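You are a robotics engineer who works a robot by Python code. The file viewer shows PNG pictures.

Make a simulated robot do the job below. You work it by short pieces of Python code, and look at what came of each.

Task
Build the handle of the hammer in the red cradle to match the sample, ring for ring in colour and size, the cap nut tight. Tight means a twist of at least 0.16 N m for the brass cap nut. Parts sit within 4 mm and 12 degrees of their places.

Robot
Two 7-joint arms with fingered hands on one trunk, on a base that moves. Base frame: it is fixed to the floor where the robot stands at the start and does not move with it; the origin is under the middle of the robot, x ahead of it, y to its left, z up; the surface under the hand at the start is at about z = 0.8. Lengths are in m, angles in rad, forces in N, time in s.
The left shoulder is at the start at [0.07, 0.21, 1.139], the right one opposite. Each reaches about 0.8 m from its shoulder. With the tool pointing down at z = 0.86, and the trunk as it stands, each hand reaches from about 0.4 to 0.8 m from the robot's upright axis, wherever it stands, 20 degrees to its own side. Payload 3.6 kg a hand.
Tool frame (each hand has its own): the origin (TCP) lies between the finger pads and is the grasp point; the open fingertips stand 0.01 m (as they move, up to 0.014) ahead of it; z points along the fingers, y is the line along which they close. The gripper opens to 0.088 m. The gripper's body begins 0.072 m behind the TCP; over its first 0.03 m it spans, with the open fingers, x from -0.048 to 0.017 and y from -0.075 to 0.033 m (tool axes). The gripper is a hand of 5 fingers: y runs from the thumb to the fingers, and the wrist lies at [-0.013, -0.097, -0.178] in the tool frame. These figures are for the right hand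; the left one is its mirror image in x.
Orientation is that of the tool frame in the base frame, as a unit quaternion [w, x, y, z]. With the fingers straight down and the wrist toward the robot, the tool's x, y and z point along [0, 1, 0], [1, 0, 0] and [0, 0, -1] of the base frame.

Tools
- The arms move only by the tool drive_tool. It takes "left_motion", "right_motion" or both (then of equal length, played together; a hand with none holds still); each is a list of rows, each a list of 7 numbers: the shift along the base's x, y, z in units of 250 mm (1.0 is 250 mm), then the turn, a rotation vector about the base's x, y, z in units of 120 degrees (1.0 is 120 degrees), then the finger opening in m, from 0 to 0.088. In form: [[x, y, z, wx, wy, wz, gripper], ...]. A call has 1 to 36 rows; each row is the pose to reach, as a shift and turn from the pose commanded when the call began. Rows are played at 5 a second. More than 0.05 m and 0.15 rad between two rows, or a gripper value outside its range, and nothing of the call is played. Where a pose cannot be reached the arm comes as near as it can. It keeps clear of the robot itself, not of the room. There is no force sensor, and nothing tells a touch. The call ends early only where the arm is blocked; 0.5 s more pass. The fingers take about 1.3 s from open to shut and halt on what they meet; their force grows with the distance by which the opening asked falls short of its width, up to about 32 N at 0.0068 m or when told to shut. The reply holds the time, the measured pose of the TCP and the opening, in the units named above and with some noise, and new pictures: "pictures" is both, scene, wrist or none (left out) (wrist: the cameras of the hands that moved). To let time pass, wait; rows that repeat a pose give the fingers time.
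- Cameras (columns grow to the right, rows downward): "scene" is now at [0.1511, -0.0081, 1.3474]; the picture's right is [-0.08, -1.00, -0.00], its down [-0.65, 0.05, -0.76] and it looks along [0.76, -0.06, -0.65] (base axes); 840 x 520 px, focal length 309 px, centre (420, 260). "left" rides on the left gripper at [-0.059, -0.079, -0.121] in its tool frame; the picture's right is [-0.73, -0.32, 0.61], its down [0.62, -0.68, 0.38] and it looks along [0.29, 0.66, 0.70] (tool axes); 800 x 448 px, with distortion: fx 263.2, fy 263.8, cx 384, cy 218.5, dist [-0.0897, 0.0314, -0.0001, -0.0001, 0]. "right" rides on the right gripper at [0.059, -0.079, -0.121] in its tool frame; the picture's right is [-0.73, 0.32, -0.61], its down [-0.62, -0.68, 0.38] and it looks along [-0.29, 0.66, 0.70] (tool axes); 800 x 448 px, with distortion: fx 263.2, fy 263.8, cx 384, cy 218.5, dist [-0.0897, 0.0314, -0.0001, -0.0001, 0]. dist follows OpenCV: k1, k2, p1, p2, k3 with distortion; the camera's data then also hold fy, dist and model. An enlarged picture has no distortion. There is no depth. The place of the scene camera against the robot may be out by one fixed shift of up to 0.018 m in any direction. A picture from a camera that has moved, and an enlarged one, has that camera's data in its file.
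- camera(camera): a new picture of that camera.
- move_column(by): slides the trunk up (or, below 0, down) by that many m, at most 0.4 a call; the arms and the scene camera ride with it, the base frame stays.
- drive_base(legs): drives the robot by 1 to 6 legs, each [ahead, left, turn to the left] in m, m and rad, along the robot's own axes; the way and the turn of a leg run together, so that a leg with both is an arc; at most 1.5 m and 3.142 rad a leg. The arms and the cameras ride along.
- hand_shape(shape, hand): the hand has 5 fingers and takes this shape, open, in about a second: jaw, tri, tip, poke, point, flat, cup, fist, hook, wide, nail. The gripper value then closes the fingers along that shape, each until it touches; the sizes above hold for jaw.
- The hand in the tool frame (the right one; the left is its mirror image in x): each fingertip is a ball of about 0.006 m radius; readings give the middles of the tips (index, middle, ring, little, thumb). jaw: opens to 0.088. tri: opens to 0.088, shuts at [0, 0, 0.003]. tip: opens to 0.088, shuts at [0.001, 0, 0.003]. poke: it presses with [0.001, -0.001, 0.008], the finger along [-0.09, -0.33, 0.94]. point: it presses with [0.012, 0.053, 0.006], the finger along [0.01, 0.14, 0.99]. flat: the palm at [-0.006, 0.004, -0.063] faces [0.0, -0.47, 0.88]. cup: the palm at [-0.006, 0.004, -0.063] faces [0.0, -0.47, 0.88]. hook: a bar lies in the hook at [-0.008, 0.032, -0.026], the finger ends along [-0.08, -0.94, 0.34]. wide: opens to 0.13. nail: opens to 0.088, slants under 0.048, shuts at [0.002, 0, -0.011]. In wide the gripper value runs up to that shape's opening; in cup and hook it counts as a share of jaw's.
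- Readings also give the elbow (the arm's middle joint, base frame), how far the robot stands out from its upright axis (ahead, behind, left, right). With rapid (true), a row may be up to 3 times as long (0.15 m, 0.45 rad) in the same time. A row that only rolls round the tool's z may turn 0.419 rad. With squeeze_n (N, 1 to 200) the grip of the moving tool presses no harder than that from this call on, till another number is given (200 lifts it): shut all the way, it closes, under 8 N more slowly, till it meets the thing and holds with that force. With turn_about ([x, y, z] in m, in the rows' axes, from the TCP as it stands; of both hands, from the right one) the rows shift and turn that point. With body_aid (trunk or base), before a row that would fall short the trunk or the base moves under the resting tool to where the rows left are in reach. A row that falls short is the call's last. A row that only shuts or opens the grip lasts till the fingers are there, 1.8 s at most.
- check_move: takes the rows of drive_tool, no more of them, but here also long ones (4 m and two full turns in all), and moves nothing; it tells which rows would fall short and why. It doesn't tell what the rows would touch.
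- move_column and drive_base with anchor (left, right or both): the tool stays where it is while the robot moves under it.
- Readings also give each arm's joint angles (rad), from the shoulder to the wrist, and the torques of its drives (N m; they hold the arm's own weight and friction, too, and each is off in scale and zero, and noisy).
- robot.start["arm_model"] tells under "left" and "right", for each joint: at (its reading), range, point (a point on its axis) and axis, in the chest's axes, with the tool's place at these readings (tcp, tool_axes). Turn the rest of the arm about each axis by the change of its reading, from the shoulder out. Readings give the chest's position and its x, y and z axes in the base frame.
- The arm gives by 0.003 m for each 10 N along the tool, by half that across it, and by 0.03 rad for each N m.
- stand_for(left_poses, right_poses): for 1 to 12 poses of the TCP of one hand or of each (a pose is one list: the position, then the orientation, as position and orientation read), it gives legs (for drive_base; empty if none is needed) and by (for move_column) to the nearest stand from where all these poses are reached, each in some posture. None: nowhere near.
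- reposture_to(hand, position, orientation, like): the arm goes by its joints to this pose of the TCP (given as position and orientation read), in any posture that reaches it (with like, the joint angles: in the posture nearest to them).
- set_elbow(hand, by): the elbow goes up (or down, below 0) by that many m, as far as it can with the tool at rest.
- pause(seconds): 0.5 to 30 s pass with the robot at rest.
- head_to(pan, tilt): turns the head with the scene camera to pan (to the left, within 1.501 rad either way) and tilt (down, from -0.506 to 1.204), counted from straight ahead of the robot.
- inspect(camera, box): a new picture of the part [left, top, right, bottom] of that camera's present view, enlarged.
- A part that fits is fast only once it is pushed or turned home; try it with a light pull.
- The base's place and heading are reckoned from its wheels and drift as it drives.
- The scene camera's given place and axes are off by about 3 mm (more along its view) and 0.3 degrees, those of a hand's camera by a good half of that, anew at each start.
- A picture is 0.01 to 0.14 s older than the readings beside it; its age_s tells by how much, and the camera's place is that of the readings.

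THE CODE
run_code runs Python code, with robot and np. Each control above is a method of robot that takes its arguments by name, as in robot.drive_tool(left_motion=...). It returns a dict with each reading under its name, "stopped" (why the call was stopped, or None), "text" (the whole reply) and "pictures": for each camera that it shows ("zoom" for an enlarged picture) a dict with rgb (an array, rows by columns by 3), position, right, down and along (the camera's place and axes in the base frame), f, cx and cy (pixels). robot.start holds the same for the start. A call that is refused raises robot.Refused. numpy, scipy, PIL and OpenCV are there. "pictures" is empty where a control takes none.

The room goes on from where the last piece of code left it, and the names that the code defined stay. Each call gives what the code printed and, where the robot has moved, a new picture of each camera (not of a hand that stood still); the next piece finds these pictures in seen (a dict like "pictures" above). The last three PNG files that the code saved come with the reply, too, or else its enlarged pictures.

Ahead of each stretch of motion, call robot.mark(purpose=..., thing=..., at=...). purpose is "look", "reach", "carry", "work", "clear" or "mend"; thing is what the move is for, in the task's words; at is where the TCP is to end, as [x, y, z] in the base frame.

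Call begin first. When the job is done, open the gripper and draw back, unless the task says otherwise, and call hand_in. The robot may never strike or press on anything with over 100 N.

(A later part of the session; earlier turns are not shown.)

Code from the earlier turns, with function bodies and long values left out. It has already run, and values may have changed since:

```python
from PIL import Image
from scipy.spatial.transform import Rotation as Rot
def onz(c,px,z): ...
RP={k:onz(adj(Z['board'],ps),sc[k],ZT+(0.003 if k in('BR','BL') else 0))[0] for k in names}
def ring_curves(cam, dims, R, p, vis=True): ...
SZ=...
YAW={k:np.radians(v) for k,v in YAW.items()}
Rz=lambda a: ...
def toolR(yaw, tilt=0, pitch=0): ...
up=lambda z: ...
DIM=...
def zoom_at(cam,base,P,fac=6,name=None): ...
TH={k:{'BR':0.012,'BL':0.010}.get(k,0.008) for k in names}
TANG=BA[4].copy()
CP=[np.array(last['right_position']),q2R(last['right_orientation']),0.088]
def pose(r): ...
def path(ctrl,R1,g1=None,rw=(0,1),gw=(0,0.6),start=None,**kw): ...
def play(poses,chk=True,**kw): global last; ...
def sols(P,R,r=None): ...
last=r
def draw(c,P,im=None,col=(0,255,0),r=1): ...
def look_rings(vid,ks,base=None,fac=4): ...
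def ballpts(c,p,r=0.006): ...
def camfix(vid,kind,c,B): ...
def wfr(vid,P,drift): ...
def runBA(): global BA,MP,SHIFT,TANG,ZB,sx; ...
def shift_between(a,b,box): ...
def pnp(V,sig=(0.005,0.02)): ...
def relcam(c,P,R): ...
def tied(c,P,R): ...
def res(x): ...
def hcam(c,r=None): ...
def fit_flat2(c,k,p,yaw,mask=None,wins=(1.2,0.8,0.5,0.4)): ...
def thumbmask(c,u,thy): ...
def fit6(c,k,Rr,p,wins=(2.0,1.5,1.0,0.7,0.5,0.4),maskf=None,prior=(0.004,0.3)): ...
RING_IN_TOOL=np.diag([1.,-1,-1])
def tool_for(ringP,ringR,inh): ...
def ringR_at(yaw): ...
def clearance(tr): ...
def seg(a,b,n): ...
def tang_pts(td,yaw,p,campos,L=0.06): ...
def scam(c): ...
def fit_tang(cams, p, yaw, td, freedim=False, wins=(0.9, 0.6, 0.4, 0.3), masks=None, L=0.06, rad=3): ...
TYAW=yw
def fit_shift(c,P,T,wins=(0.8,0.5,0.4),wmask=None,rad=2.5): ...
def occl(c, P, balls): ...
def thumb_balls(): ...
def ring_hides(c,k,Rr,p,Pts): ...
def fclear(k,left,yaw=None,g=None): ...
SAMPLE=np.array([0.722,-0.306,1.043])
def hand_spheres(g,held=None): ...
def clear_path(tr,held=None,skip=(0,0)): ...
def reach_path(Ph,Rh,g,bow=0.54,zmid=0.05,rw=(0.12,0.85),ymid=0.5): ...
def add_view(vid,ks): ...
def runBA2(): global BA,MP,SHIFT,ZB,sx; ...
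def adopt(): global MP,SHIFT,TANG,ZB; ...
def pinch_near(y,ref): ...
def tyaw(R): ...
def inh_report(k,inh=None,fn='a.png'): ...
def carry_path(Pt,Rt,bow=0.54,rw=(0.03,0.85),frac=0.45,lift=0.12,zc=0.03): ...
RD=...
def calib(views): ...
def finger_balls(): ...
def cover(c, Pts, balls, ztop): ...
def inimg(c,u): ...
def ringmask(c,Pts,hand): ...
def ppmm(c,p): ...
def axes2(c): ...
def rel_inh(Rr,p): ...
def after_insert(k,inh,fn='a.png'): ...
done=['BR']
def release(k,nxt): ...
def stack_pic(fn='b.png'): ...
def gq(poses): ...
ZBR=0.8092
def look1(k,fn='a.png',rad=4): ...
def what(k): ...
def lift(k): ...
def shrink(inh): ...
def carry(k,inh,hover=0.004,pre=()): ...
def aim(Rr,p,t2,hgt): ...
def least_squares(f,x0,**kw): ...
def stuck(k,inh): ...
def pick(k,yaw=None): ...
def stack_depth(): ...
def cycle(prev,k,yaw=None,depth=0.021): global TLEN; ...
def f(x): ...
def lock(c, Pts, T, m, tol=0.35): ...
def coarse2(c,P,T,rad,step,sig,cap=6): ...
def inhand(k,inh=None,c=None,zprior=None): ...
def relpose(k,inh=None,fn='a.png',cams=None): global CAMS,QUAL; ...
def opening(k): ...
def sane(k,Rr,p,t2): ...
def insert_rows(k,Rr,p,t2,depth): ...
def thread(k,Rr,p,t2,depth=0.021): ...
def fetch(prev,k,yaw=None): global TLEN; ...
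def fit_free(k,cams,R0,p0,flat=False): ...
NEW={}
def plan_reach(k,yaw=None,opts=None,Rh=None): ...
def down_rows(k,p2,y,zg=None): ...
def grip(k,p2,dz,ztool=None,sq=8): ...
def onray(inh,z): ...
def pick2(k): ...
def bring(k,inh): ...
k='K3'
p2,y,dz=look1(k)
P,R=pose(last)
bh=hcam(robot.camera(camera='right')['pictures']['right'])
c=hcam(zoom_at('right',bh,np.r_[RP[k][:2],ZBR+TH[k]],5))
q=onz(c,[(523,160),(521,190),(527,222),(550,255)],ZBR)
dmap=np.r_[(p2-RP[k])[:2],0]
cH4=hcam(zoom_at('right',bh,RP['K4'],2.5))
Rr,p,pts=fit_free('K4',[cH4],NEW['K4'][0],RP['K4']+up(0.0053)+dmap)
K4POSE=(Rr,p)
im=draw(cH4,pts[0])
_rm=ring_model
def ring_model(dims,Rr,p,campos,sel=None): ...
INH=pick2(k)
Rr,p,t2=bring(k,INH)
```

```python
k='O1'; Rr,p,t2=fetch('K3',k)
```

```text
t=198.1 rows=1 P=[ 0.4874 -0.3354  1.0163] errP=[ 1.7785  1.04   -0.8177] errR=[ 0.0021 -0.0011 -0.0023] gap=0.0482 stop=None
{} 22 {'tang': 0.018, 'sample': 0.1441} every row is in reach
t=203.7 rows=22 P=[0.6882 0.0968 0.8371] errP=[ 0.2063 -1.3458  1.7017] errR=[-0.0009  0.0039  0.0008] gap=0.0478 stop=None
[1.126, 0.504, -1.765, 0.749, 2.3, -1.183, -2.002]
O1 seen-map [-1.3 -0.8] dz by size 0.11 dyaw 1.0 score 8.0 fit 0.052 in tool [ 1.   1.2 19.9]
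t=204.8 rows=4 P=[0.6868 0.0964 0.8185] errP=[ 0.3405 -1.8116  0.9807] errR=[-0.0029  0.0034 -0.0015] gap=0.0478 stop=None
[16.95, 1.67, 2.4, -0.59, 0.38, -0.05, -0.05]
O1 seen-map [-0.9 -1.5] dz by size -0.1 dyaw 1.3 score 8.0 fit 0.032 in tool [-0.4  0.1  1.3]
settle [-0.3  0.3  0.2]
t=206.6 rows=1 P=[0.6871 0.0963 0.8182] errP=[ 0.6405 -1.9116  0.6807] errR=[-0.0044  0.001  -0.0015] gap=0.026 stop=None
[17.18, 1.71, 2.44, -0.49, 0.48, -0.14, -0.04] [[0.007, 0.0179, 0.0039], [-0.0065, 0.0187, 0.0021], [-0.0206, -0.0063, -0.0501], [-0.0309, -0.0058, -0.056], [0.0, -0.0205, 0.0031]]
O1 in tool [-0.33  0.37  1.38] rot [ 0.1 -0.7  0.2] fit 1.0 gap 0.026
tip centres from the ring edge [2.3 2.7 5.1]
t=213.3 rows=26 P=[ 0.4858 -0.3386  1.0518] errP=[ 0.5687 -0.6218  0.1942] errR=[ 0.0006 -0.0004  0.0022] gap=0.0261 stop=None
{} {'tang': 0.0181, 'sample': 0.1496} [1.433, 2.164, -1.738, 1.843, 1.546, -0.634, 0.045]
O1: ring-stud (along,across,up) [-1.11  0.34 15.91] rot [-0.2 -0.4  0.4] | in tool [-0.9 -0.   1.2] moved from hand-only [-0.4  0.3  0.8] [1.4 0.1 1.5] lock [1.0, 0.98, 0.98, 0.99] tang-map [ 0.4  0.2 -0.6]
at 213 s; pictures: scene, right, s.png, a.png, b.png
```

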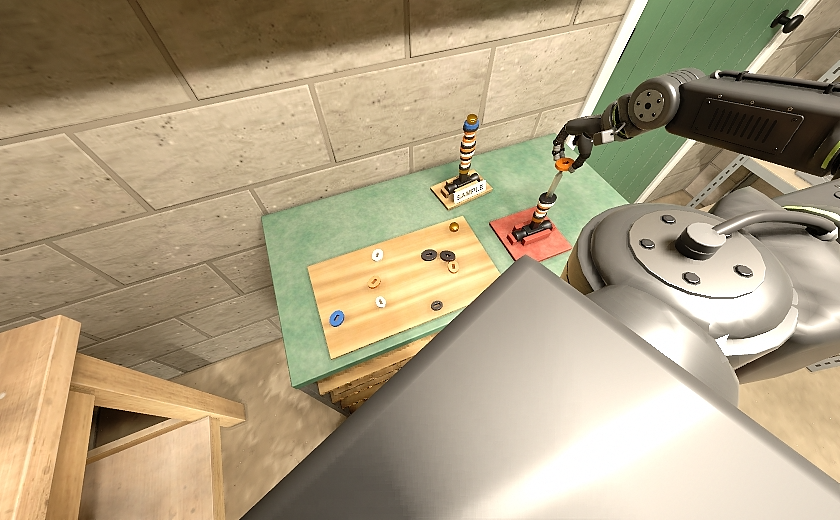

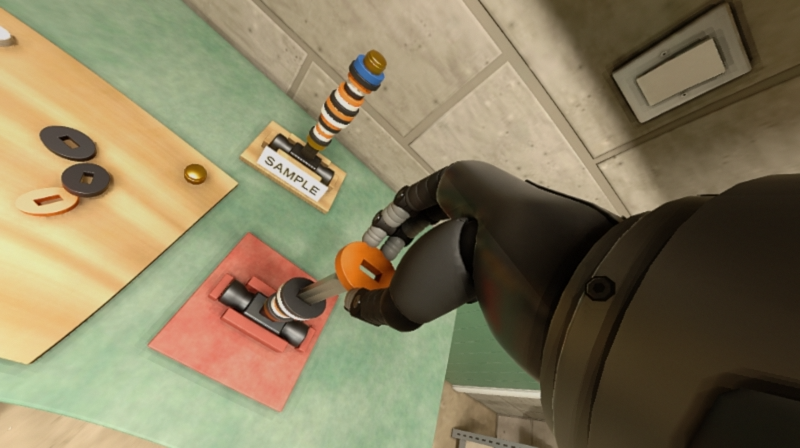

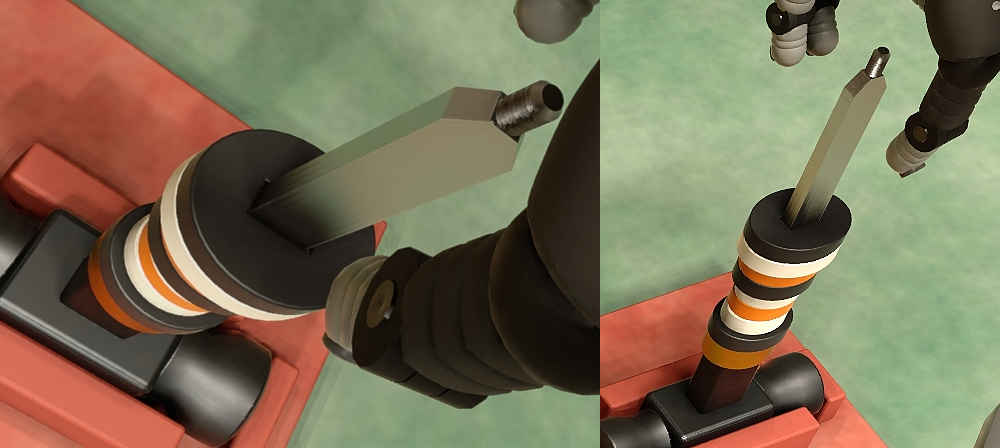

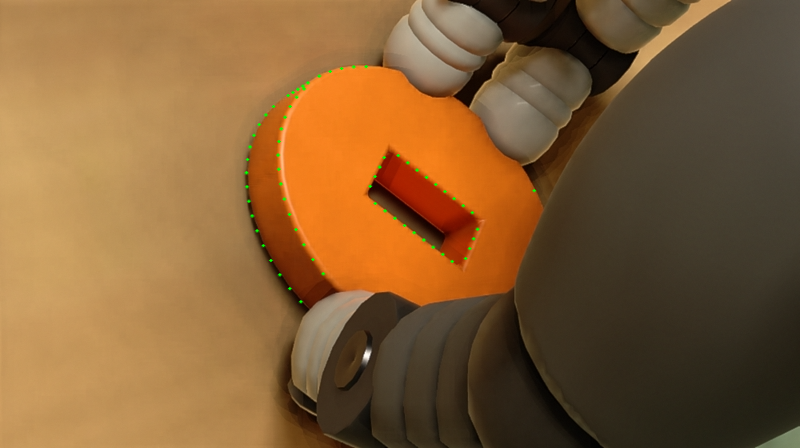

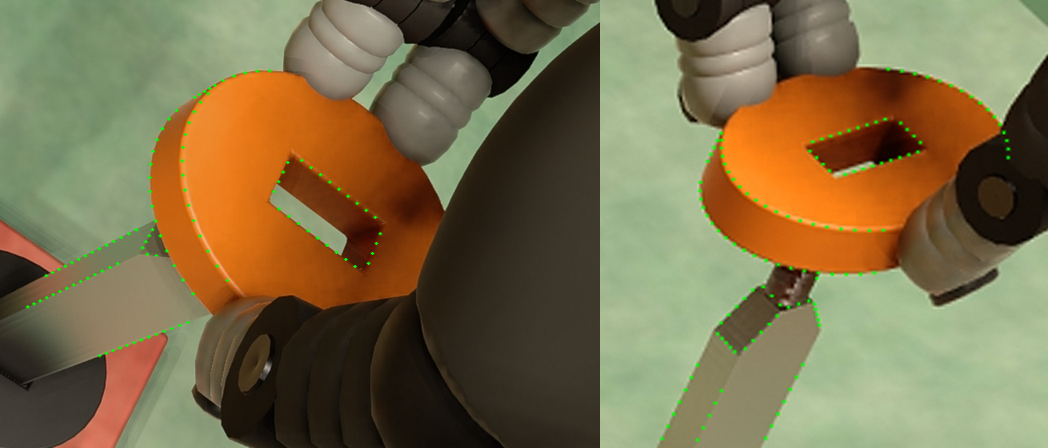

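```python
thread(k,Rr,p,t2)
Rk,pk=K4POSE; pk=pk.copy(); pk[2]=0.8212
for sgn in (1,-1):
    Rg=Rk@Rz(0 if sgn==1 else np.pi)@RING_IN_TOOL
    Pg=pk+Rg[:,2]*0.0003
    Q,M,El=sols(Pg,Rg); print('yaw',np.degrees(tyaw(Rg)).round(1),'z',Rg[:,2],'margin',M.max() if len(M) else None)
    C,rad=hand_spheres(0.046); W=C@Rg.T+Pg; print(' tips over board',np.round((W[[0,4,8],2]-ZBR-0.006)*1000,1))
    for j in ('O5','K2'):
        E=ring_curves(None,DIM[SZ[j]],0,0)[0]@Rz(YAW[j]).T+RP[j]; print(' ',j,[round(float(np.linalg.norm((E-W[i])[:,:2],axis=1).min()-rad[i])*1000,1) for i in (0,4,8)])
```

```text
t=215.6 rows=9 P=[ 0.4871 -0.3373  1.0148] errP=[ 1.0191 -0.0652  0.0365] errR=[0.0032 0.0015 0.0006] gap=0.0249 stop=None
in hand shift [0.3 0.2 0.7] [-0.4 -1.5  3.8] ring-stud [  1.   -1.2 -22.4] torques [-1.49, 1.58, 4.81, -0.28, -0.07, 0.85, 0.0]
yaw -67.6 z [-0.1979  0.0561 -0.9786] margin 0.24363245720104665
 tips over board [-2.1  0.2  6.5]
  O5 [30.3, 23.6, 7.9]
  K2 [30.9, 40.3, 19.2]
yaw 112.4 z [-0.1979  0.0561 -0.9786] margin 0.09188836208565876
 tips over board [ 7.6  5.4 -1. ]
  O5 [3.0, 15.1, 25.5]
  K2 [26.7, 13.8, 34.4]
at 216 s; pictures: scene, right, c.png
```

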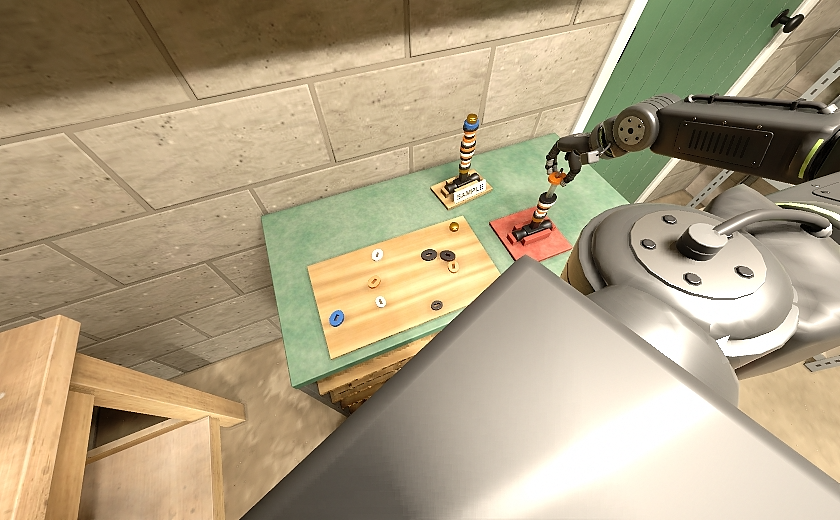

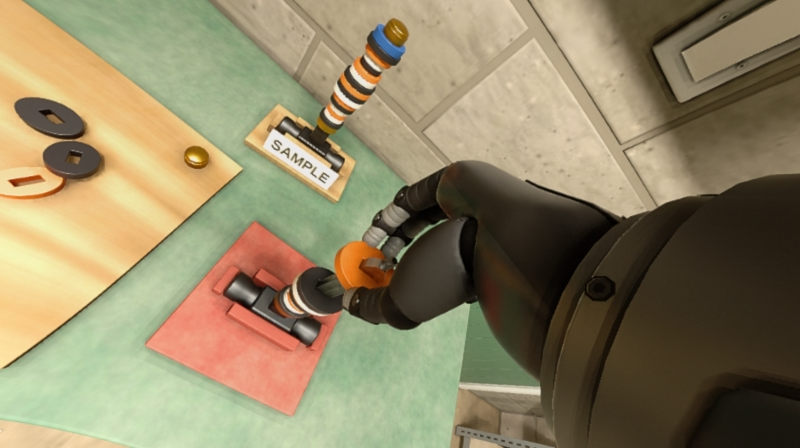

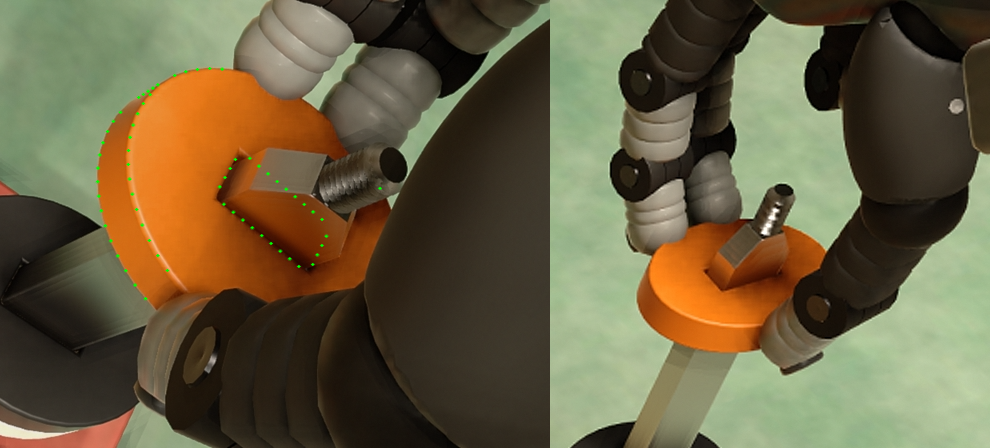

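```python
release('O1','K4'); stack_pic('s.png'); TLEN=min(0.06,stack_depth()-0.002)
RP['K4']=np.r_[pk[:2],pk[2]]; HOV=0.033
opts={}
for sgn in (1,-1):
    for fr in (1.0,0.7):
        rv=Rot.align_vectors([Rk[:,2]],[[0,0,1]])[0].as_rotvec()
        Rg=Rot.from_rotvec(rv*fr).as_matrix()@toolR(np.radians(-66.5 if sgn==1 else 113.5))
        print(sgn,fr); opts[sgn,fr]=(Rg,plan_reach('K4',Rh=Rg))
```

```text
t=217.1 rows=1 P=[ 0.487  -0.3373  1.0148] errP=[ 0.9191 -0.0652  0.0365] errR=[ 0.0017  0.0003 -0.0009] gap=0.0464 stop=None
1 1.0
{} 13 {'tang': 0.0176, 'sample': 0.1336} every row is in reach
1 0.7
{} 13 {'tang': 0.0176, 'sample': 0.1352} every row is in reach
-1 1.0
{} 22 {'tang': 0.0176, 'sample': 0.0427} every row is in reach
-1 0.7
{} 22 {'tang': 0.0176, 'sample': 0.0525} every row is in reach
at 217 s; pictures: scene, right, s.png
```

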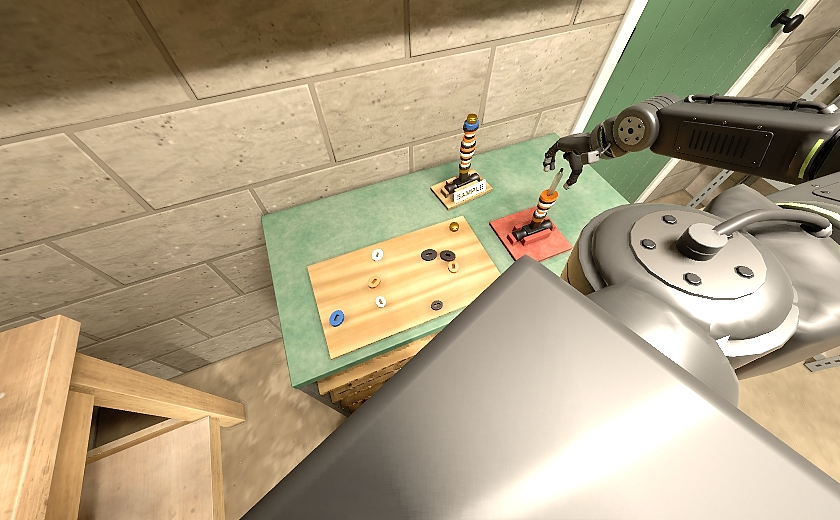

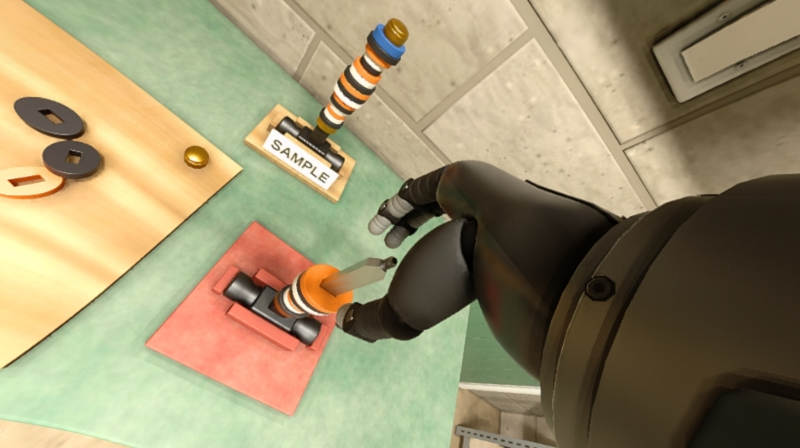

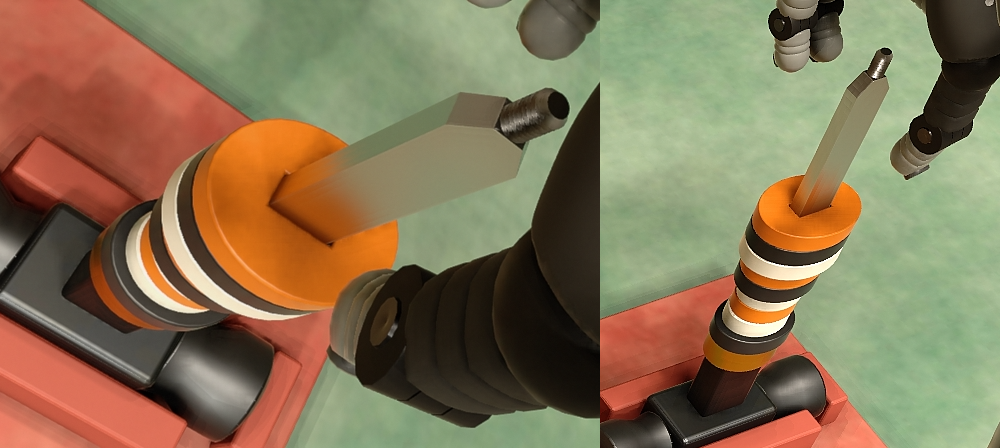

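```python
R0_=toolR(np.radians(-66.5)); rv=R0_.T@Rot.align_vectors([Rk[:,2]],[[0,0,1]])[0].as_rotvec(); print(np.degrees(rv))
Rg=R0_@Rot.from_rotvec(rv*[0.3,0.85,0]).as_matrix()
tipsO=np.array([[0.007,0.0295,0.0035],[-0.007,0.0295,0.0035],[0,-0.03,0.003]]); zrel=(tipsO@Rg.T)[:,2]; print(zrel*1000)
ZK=0.8186+(-0.0035-zrel.min()); print('TCP z',ZK)
tr=plan_reach('K4',Rh=Rg); k='K4'
robot.mark(purpose='reach',thing=what(k),at=[float(x) for x in RP[k]])
r=play(tr,chk=False); print(r['right_joint angles']); HOV=0.027
def look_tilted(fn='a.png'):
    P,R=pose(last); c=hcam(zoom_at('right',hcam(robot.camera(camera='right')['pictures']['right']),pk,5))
    Rr,p,q,Pm,c=inhand('K4',(R.T@Rk@(Rz(0) if (R.T@Rk)[0,0]>0 else Rz(np.pi)),R.T@(pk-P)),c); tips=np.array(last['right_fingertips'])@R.T+P
    print('K4',p,'normal',Rr[:,2],'yaw',np.degrees(np.arctan2(Rr[1,0],Rr[0,0])).round(1),'lock',q,'in tool',np.round(R.T@(p-P)*1000,1))
    Image.fromarray(draw(c,np.vstack([Pm]+[ballpts(c,tips[j]) for j in (0,1,4)]))).save(fn); return Rr,p
Rr,p=look_tilted()
```

```text
[ 7.5214 -9.1827  0.    ]
[-5.5732 -3.6723 -1.7924]
TCP z 0.8206731513250828
{} 13 {'tang': 0.0176, 'sample': 0.1362} every row is in reach
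t=220.2 rows=13 P=[ 0.5635 -0.1112  0.8418] errP=[0.5213 1.1086 0.4017] errR=[0.0003 0.0049 0.0019] gap=0.0468 stop=None
[1.246, 1.072, -2.135, 1.819, 0.709, -1.337, 2.398]
K4 [ 0.5636 -0.1156  0.8211] normal [ 0.2518 -0.0025  0.9678] yaw 20.9 lock 0.96 in tool [ 1.2  4.9 20.5]
at 220 s; pictures: scene, right, a.png
```

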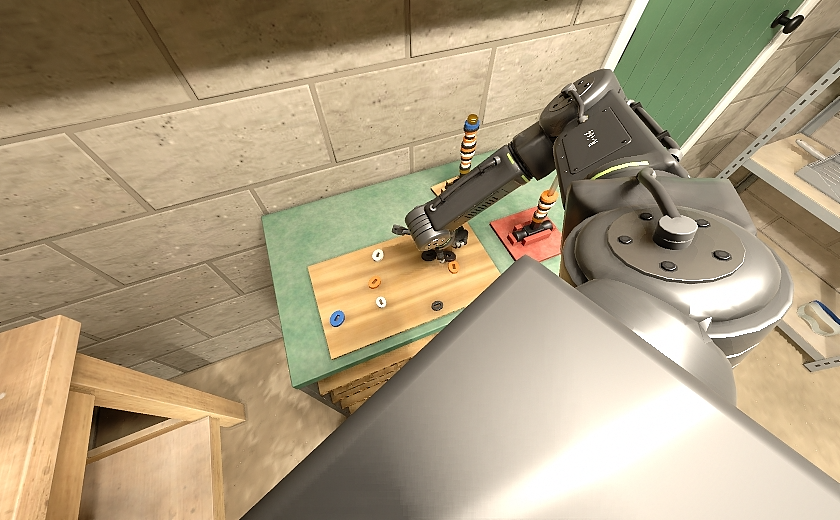

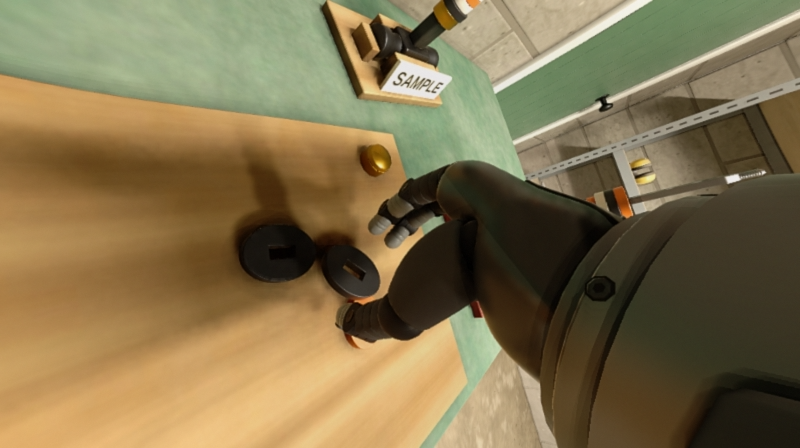

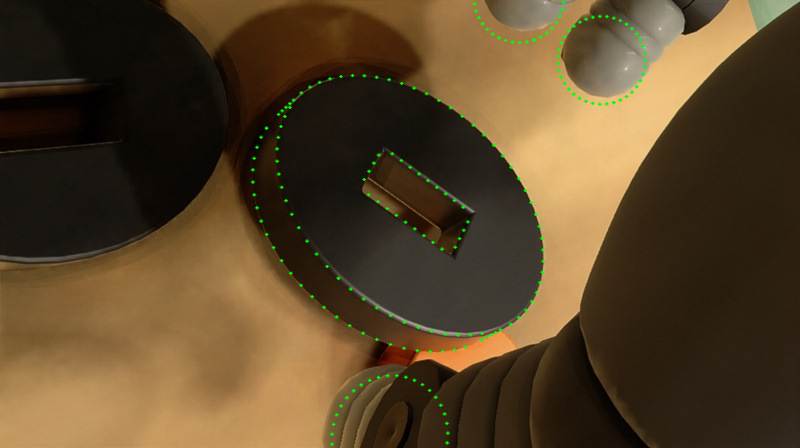

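```python
P,R=pose(last); pk=p.copy(); Rk=Rr.copy()
Pn=np.r_[pk[:2],ZK]-np.array([0.35,0.35,0.4])*(P-CP[0])
r=play(path([np.r_[Pn[:2],(CP[0][2]+Pn[2])/2],Pn],Rz(np.radians(-1.5))@CP[1],vmax=0.006,acc=0.003,v0=0.004,v1=0.001)); print(r['right_joint torques'],r['right_fingertips'])
Rr,p=look_tilted()
```

```text
t=221.7 rows=5 P=[ 0.5626 -0.1153  0.8217] errP=[-0.7973  0.6583  1.1875] errR=[-0.0041 -0.002   0.0037] gap=0.0468 stop=None
[10.39, 3.01, 2.79, 0.76, -0.3, -0.27, 0.0] [[0.0075, 0.0291, 0.0039], [-0.0072, 0.0294, 0.0032], [-0.0217, -0.006, -0.0474], [-0.0304, -0.007, -0.0522], [-0.0003, -0.03, 0.0017]]
K4 [ 0.5626 -0.1152  0.821 ] normal [ 0.2508 -0.009   0.968 ] yaw 20.5 lock 0.96 in tool [ 0.1 -0.   0.7]
at 222 s; pictures: scene, right, a.png
```

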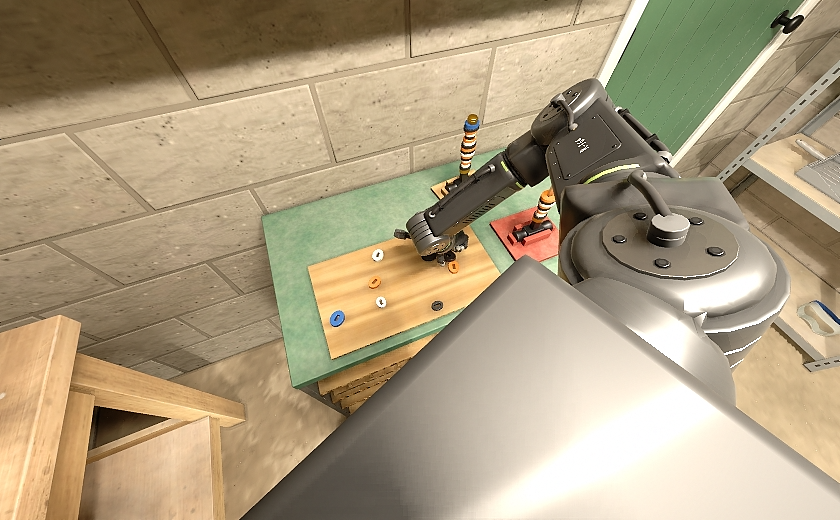

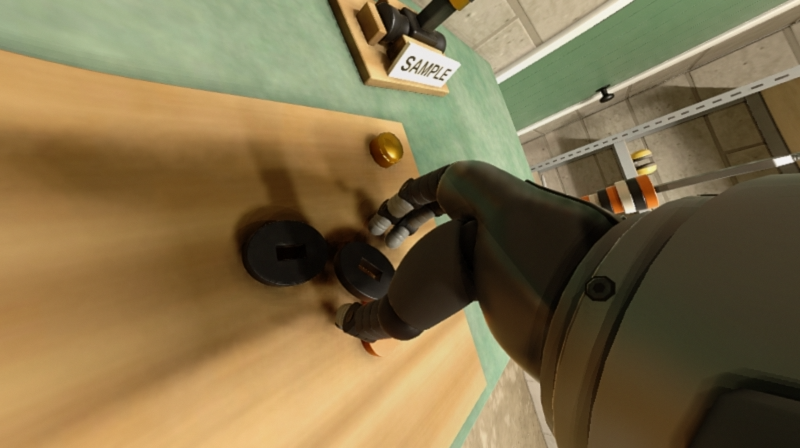

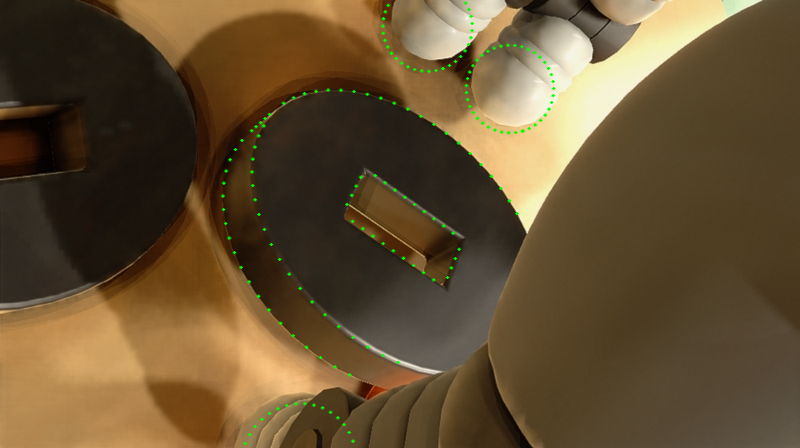

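```python
inh0=rel_inh(Rr,p); Pc=CP[0]-up(0.0011)
r=play([(Pc,CP[1],CP[2]),(Pc,CP[1],0.0)]); print(r['right_joint torques'],r['right_fingertips'])
INH=inh_report('K4',(inh0[0],inh0[1]-[0,0,0.001]),'a.png'); stuck('K4',INH)
```

```text
t=223.2 rows=2 P=[ 0.5638 -0.1161  0.821 ] errP=[ 0.4027 -0.1417  1.5875] errR=[-0.008  -0.0027  0.0039] gap=0.0257 stop=None
[9.18, 2.06, 2.36, 3.19, 0.37, 0.81, -0.09] [[0.0088, 0.0189, 0.0055], [-0.0072, 0.0188, 0.0045], [-0.0217, -0.006, -0.0474], [-0.0304, -0.007, -0.0522], [-0.0005, -0.0247, 0.0024]]
K4 in tool [ 0.42 -0.48 -0.33] rot [ 5.7 -6.   1.3] fit 0.97 gap 0.0257
tip centres from the ring edge [4.7 4.4 8.2]
at 223 s; pictures: scene, right, a.png
```

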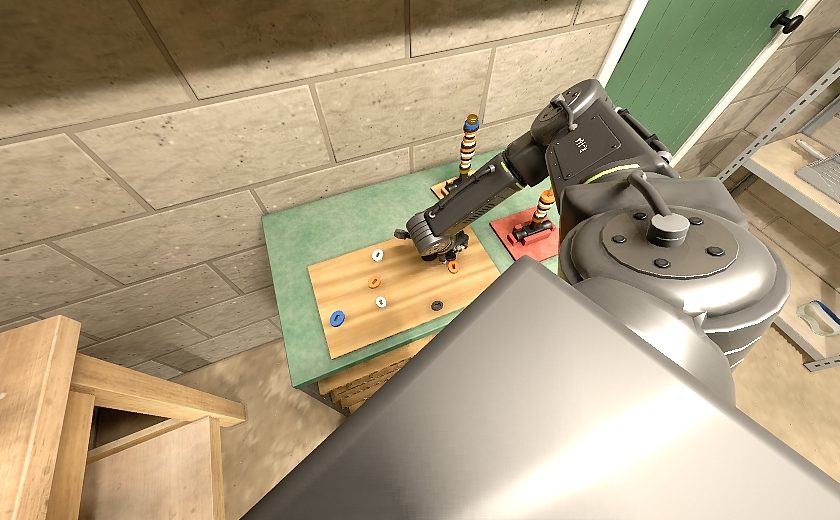

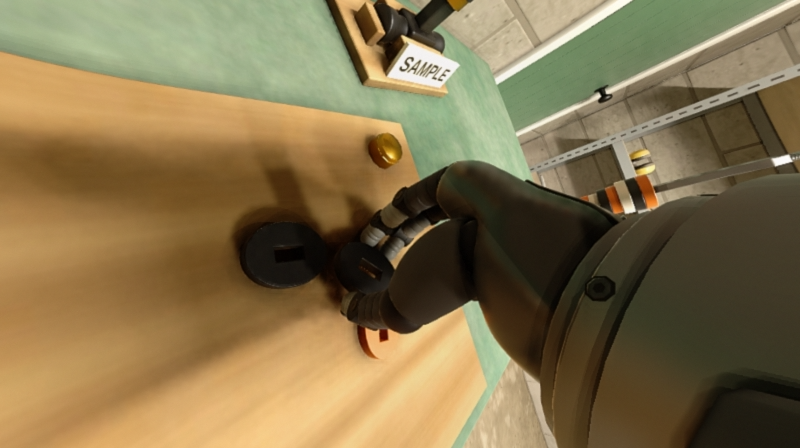

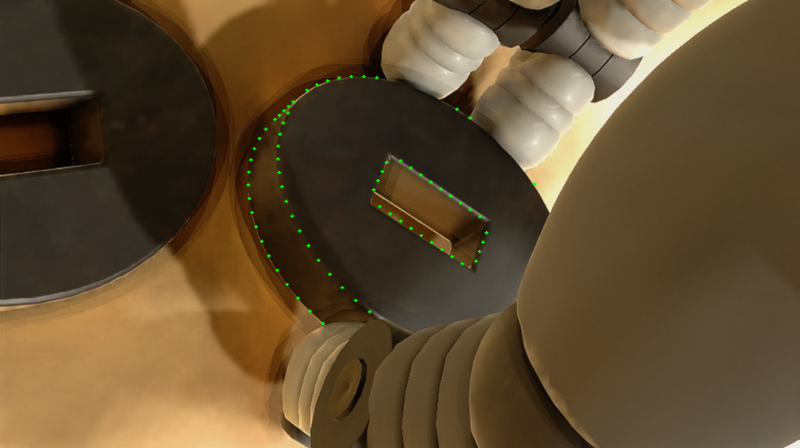

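```python
robot.mark(purpose='carry',thing=what(k),at=[float(x) for x in TANG])
P0=CP[0].copy(); r=play([(P0+up(z),CP[1],0.0) for z in (0.0006,0.0012,0.0018,0.0026,0.005,0.01,0.016)]); print(r['right_joint torques'],r['right_fingertips'])
INH=inh_report('K4',INH,'a.png'); stuck('K4',INH)
```

```text
t=225.3 rows=7 P=[ 0.563  -0.1169  0.8362] errP=[-0.3973 -0.9417  0.7875] errR=[-0.0045 -0.      0.0037] gap=0.0244 stop=None
[11.17, 3.55, 2.93, 1.3, -0.22, -0.37, -0.05] [[0.0085, 0.016, 0.004], [-0.0067, 0.0171, 0.0031], [-0.0205, -0.005, -0.0543], [-0.0308, -0.005, -0.0592], [-0.0007, -0.0226, 0.002]]
K4 in tool [-0.3  -1.16 -0.44] rot [ 3.  -4.5 -2.3] fit 0.92 gap 0.0244
tip centres from the ring edge [2.6 3.  5.4]
at 225 s; pictures: scene, right, a.png
```

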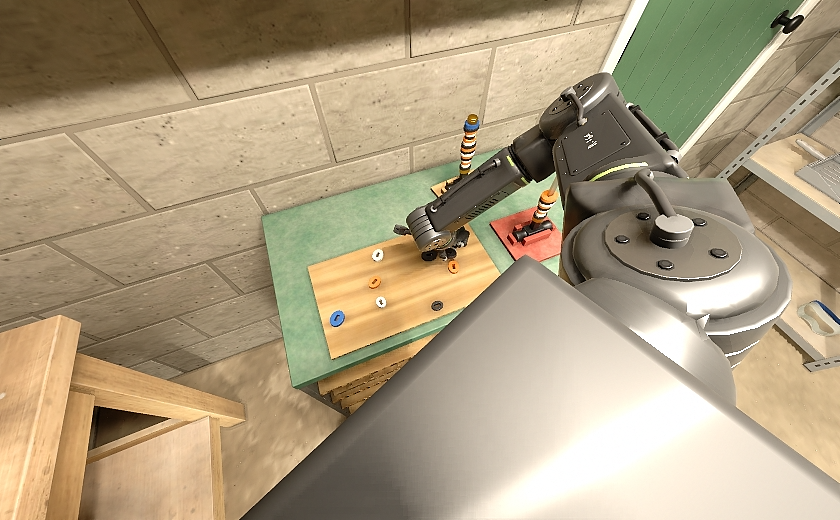

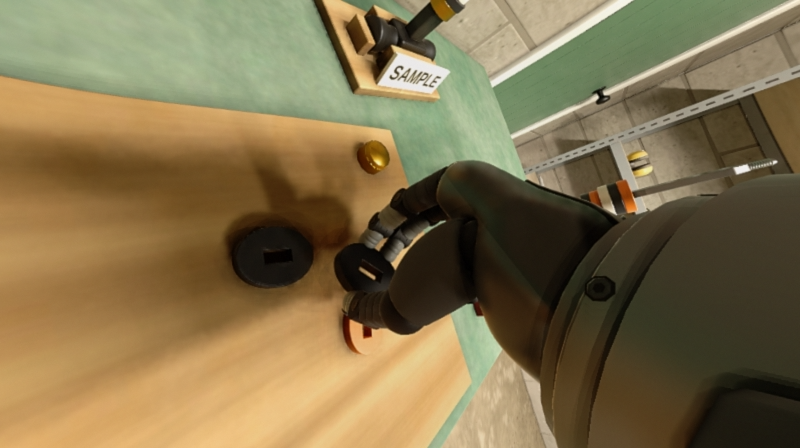

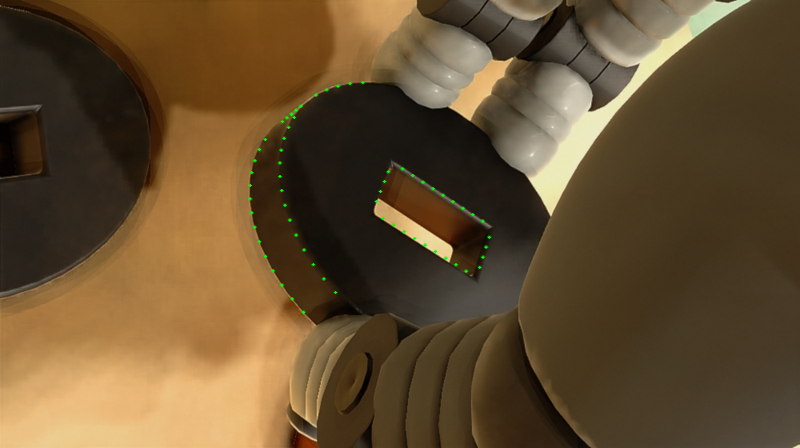

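```python
INH=onray(INH,0.0004)
carry(k,INH); Rr,p,t2=relpose(k,INH,'b.png')
```

```text
{} {'tang': 0.0168, 'sample': 0.1376} right hand would fall short: row 6 (row 6: joint 3, 6 at its end (1 is at the shoulder); short by 0.041 m and 0.122 rad; another posture of the arm re
t=228.5 rows=13 P=[ 0.4862 -0.3389  1.052 ] errP=[-0.2953 -0.7652  1.7545] errR=[ 0.0015 -0.0003 -0.0017] gap=0.0244 stop=None
{'bow': 0.6} {'tang': 0.0169, 'sample': 0.1206} [1.745, 2.213, -1.841, 1.831, 1.475, -0.808, 0.009]
K4: ring-stud (along,across,up) [-0.26  1.36 17.14] rot [ 3.1 -0.4  1.6] | in tool [-0.1 -1.4 -0.6] moved from hand-only [-0.7  0.5  1.4] [1.2 0.6 1.1] lock [1.0, 1.0, 0.9, 0.97] tang-map [ 0.5 -0.1  0.1]
at 229 s; pictures: scene, right, b.png
```

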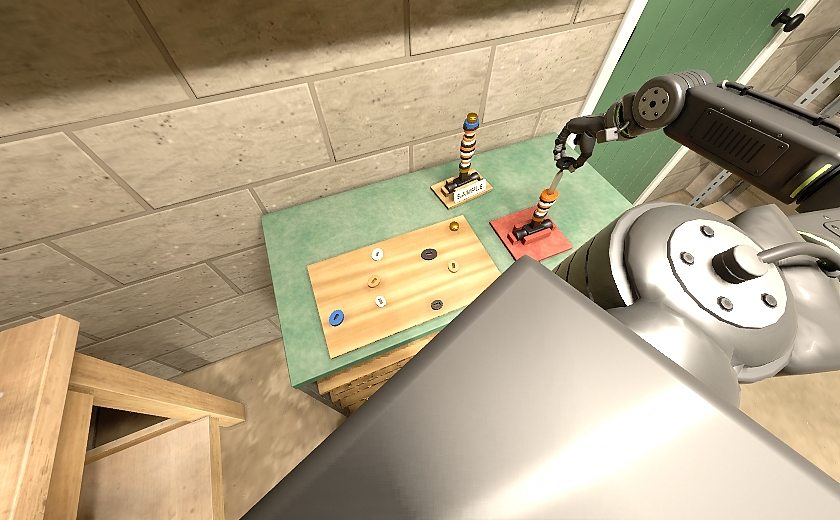

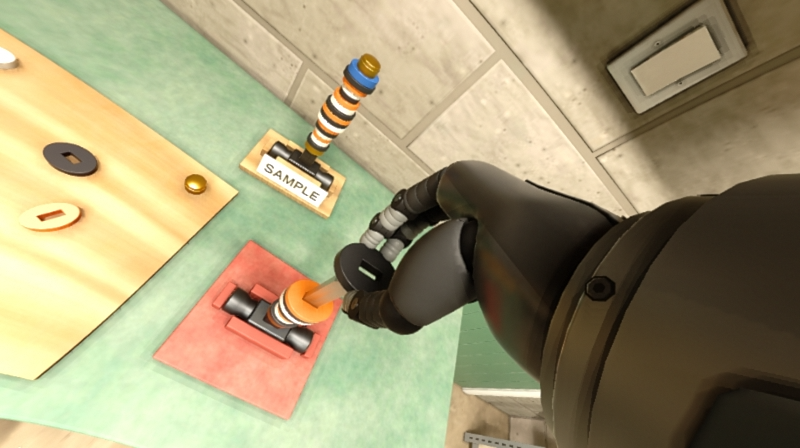

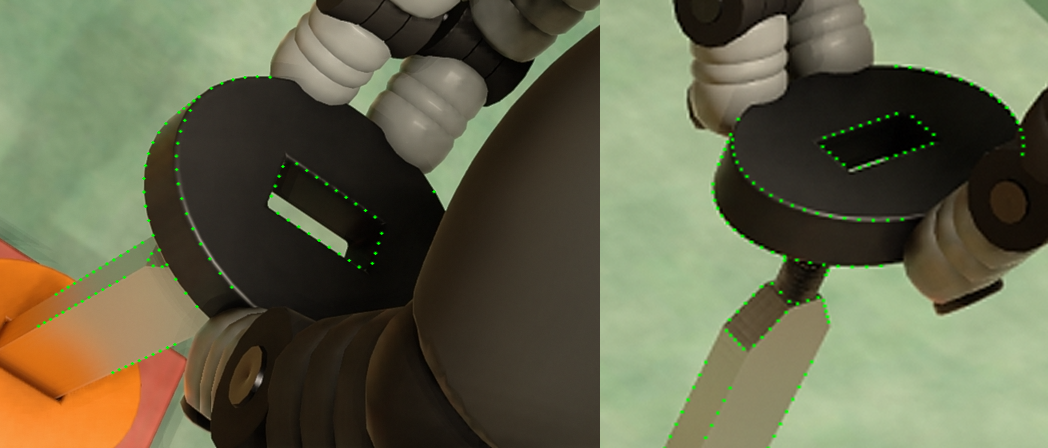

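```python
thread(k,Rr,p,t2)
```

```text
t=230.9 rows=9 P=[ 0.4894 -0.3384  1.0122] errP=[ 1.6238  0.1741 -0.6828] errR=[-0.0014 -0.0012  0.0025] gap=0.0241 stop=None
in hand shift [-0.3  0.1 -0.1] [-0.3 -1.   0.3] ring-stud [  0.8  -2.1 -22.6] torques [-2.02, -1.91, 4.99, 1.6, 0.22, 0.76, -0.03]
at 231 s; pictures: scene, right, c.png
```

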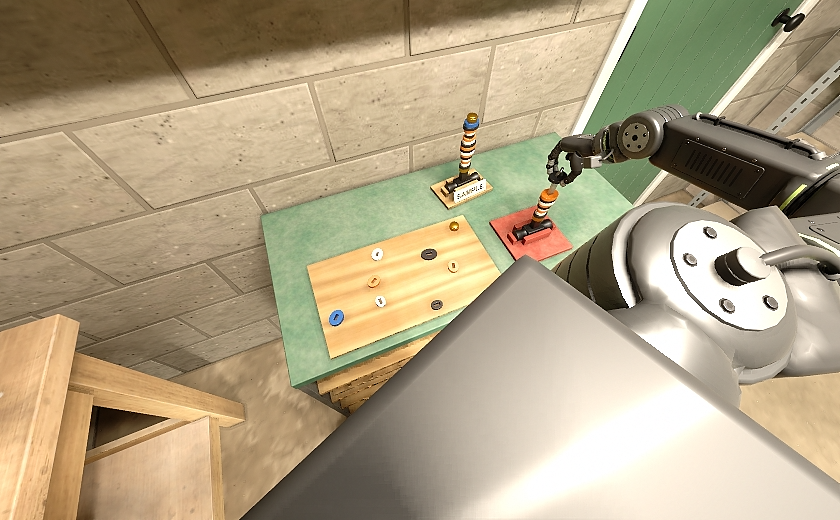

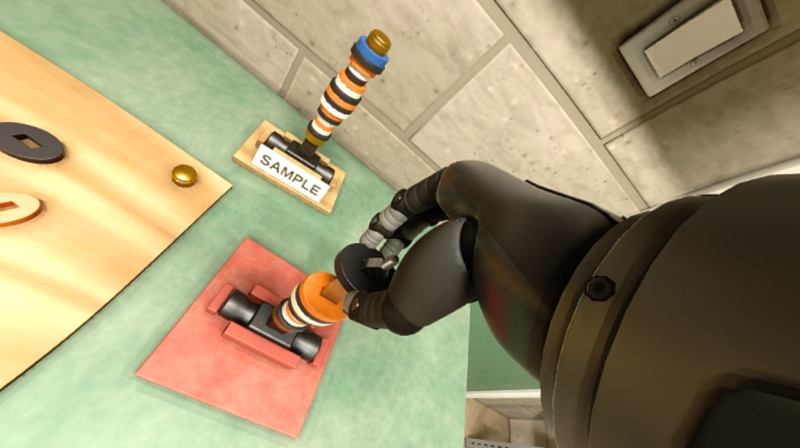

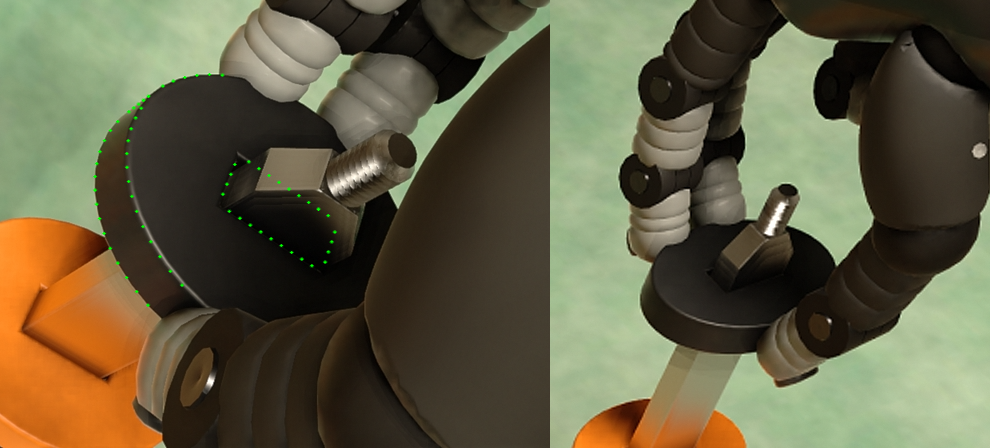

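```python
from scipy.spatial import cKDTree
def world_tree():
    pts=[]; z=-0.158; t=np.linspace(0,2*np.pi,48,endpoint=False)
    for j in done:
        a,b=RD[SZ[j]][:2]
        for f_ in (1,0.7):
            for zz in (z+0.001,z+TH[j]/2,z+TH[j]): pts.append(np.c_[f_*a*np.cos(t),f_*b*np.sin(t),np.full(48,zz)])
        z+=TH[j]
    for zz in np.arange(z,0.0005,0.002):
        w=0.007 if zz<-0.016 else (0.003 if zz>-0.0095 else 0.005); pts.append(np.array([[sx_*w,sy*0.003,zz] for sx_ in(-1,0,1) for sy in(-1,1)]))
    return cKDTree(np.vstack(pts)@Rz(TYAW).T+TANG)
def clear_path(tr,held=None,skip=(0,0)):
    best=dict(tang=1,sample=1); seq=[tuple(CP)]+list(tr); seq=seq[skip[0]:len(seq)-skip[1]]; tree=world_tree()
    for (P0,R0,g0),(P1,R1,g1) in zip(seq[:-1],seq[1:]):
        for w in (0.25,0.5,0.75,1):
            C,rad=hand_spheres(max(g1,0.022),held); Q=(C@R0.T+P0)*(1-w)+(C@R1.T+P1)*w
            best['tang']=min(best['tang'],round(float((tree.query(Q)[0]-rad).min()),4))
            d=np.hypot(np.maximum(np.linalg.norm((Q-SAMPLE)[:,:2],axis=1)-0.021,0),np.maximum(Q[:,2]-SAMPLE[2],0))-rad; best['sample']=min(best['sample'],round(float(d.min()),4))
    return best
k='W1'; Rr,p,t2=fetch('K4',k)
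```

```text
t=232.6 rows=1 P=[ 0.4897 -0.3386  1.0123] errP=[ 1.9238 -0.0259 -0.5828] errR=[-0.0014 -0.0012  0.0025] gap=0.0431 stop=None
{} 15 {'tang': 0.0142, 'sample': 0.1373} every row is in reach
t=236.1 rows=15 P=[0.6749 0.03   0.8358] errP=[0.8858 2.7401 0.4017] errR=[-0.0045 -0.0001  0.002 ] gap=0.0431 stop=None
[1.213, 0.97, -2.033, 1.529, 0.913, -0.194, 0.517]
W1 seen-map [1.  0.2] dz by size 0.14 dyaw 0.7 score 7.6 fit 0.04 in tool [-2.  -1.5 18.6]
t=237.3 rows=4 P=[0.6756 0.0292 0.8173] errP=[ 0.5867  2.4239 -0.7393] errR=[-0.0018  0.0008 -0.0028] gap=0.0431 stop=None
[12.83, 2.94, 3.74, 0.24, -0.06, 0.56, 0.0]
W1 seen-map [-1.2  0.5] dz by size -1.25 dyaw 0.5 score 7.3 fit 0.028 in tool [ 0.7 -3.1  0.1]
settle [ 0.5 -1.9  0. ]
t=238.5 rows=2 P=[0.674  0.0252 0.8188] errP=[ 0.7837 -0.7191  0.7576] errR=[-0.0063  0.0007 -0.0028] gap=0.0237 stop=None
[13.13, 2.11, 3.23, 0.77, 0.05, 0.66, -0.06] [[0.0072, 0.0158, 0.0031], [-0.0068, 0.0149, 0.0035], [-0.0203, -0.0054, -0.0475], [-0.0297, -0.0074, -0.0521], [0.0, -0.0232, 0.003]]
W1 in tool [ 1.08 -1.17  2.56] rot [-1.7 -1.5  3.5] fit 0.97 gap 0.0237
tip centres from the ring edge [4.7 4.6 8.1]
t=243.0 rows=20 P=[ 0.4895 -0.3407  1.0533] errP=[ 2.48   -0.2692  1.7213] errR=[ 0.0053  0.0003 -0.0008] gap=0.0197 stop=None
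{} {'tang': 0.0187, 'sample': 0.1398} [1.742, 2.19, -1.829, 1.819, 1.475, -0.843, -0.03]
W1: ring-stud (along,across,up) [-0.56 -0.94 16.77] rot [ 1.  -1.  -0.8] | in tool [ 1.  -1.3  1.5] moved from hand-only [-0.5  0.4  1. ] [1.4 0.8 0.9] lock [0.92, 1.0, 0.82, 0.99] tang-map [ 2.  -0.  -0.2]
at 243 s; pictures: scene, right, s.png, a.png, b.png
```

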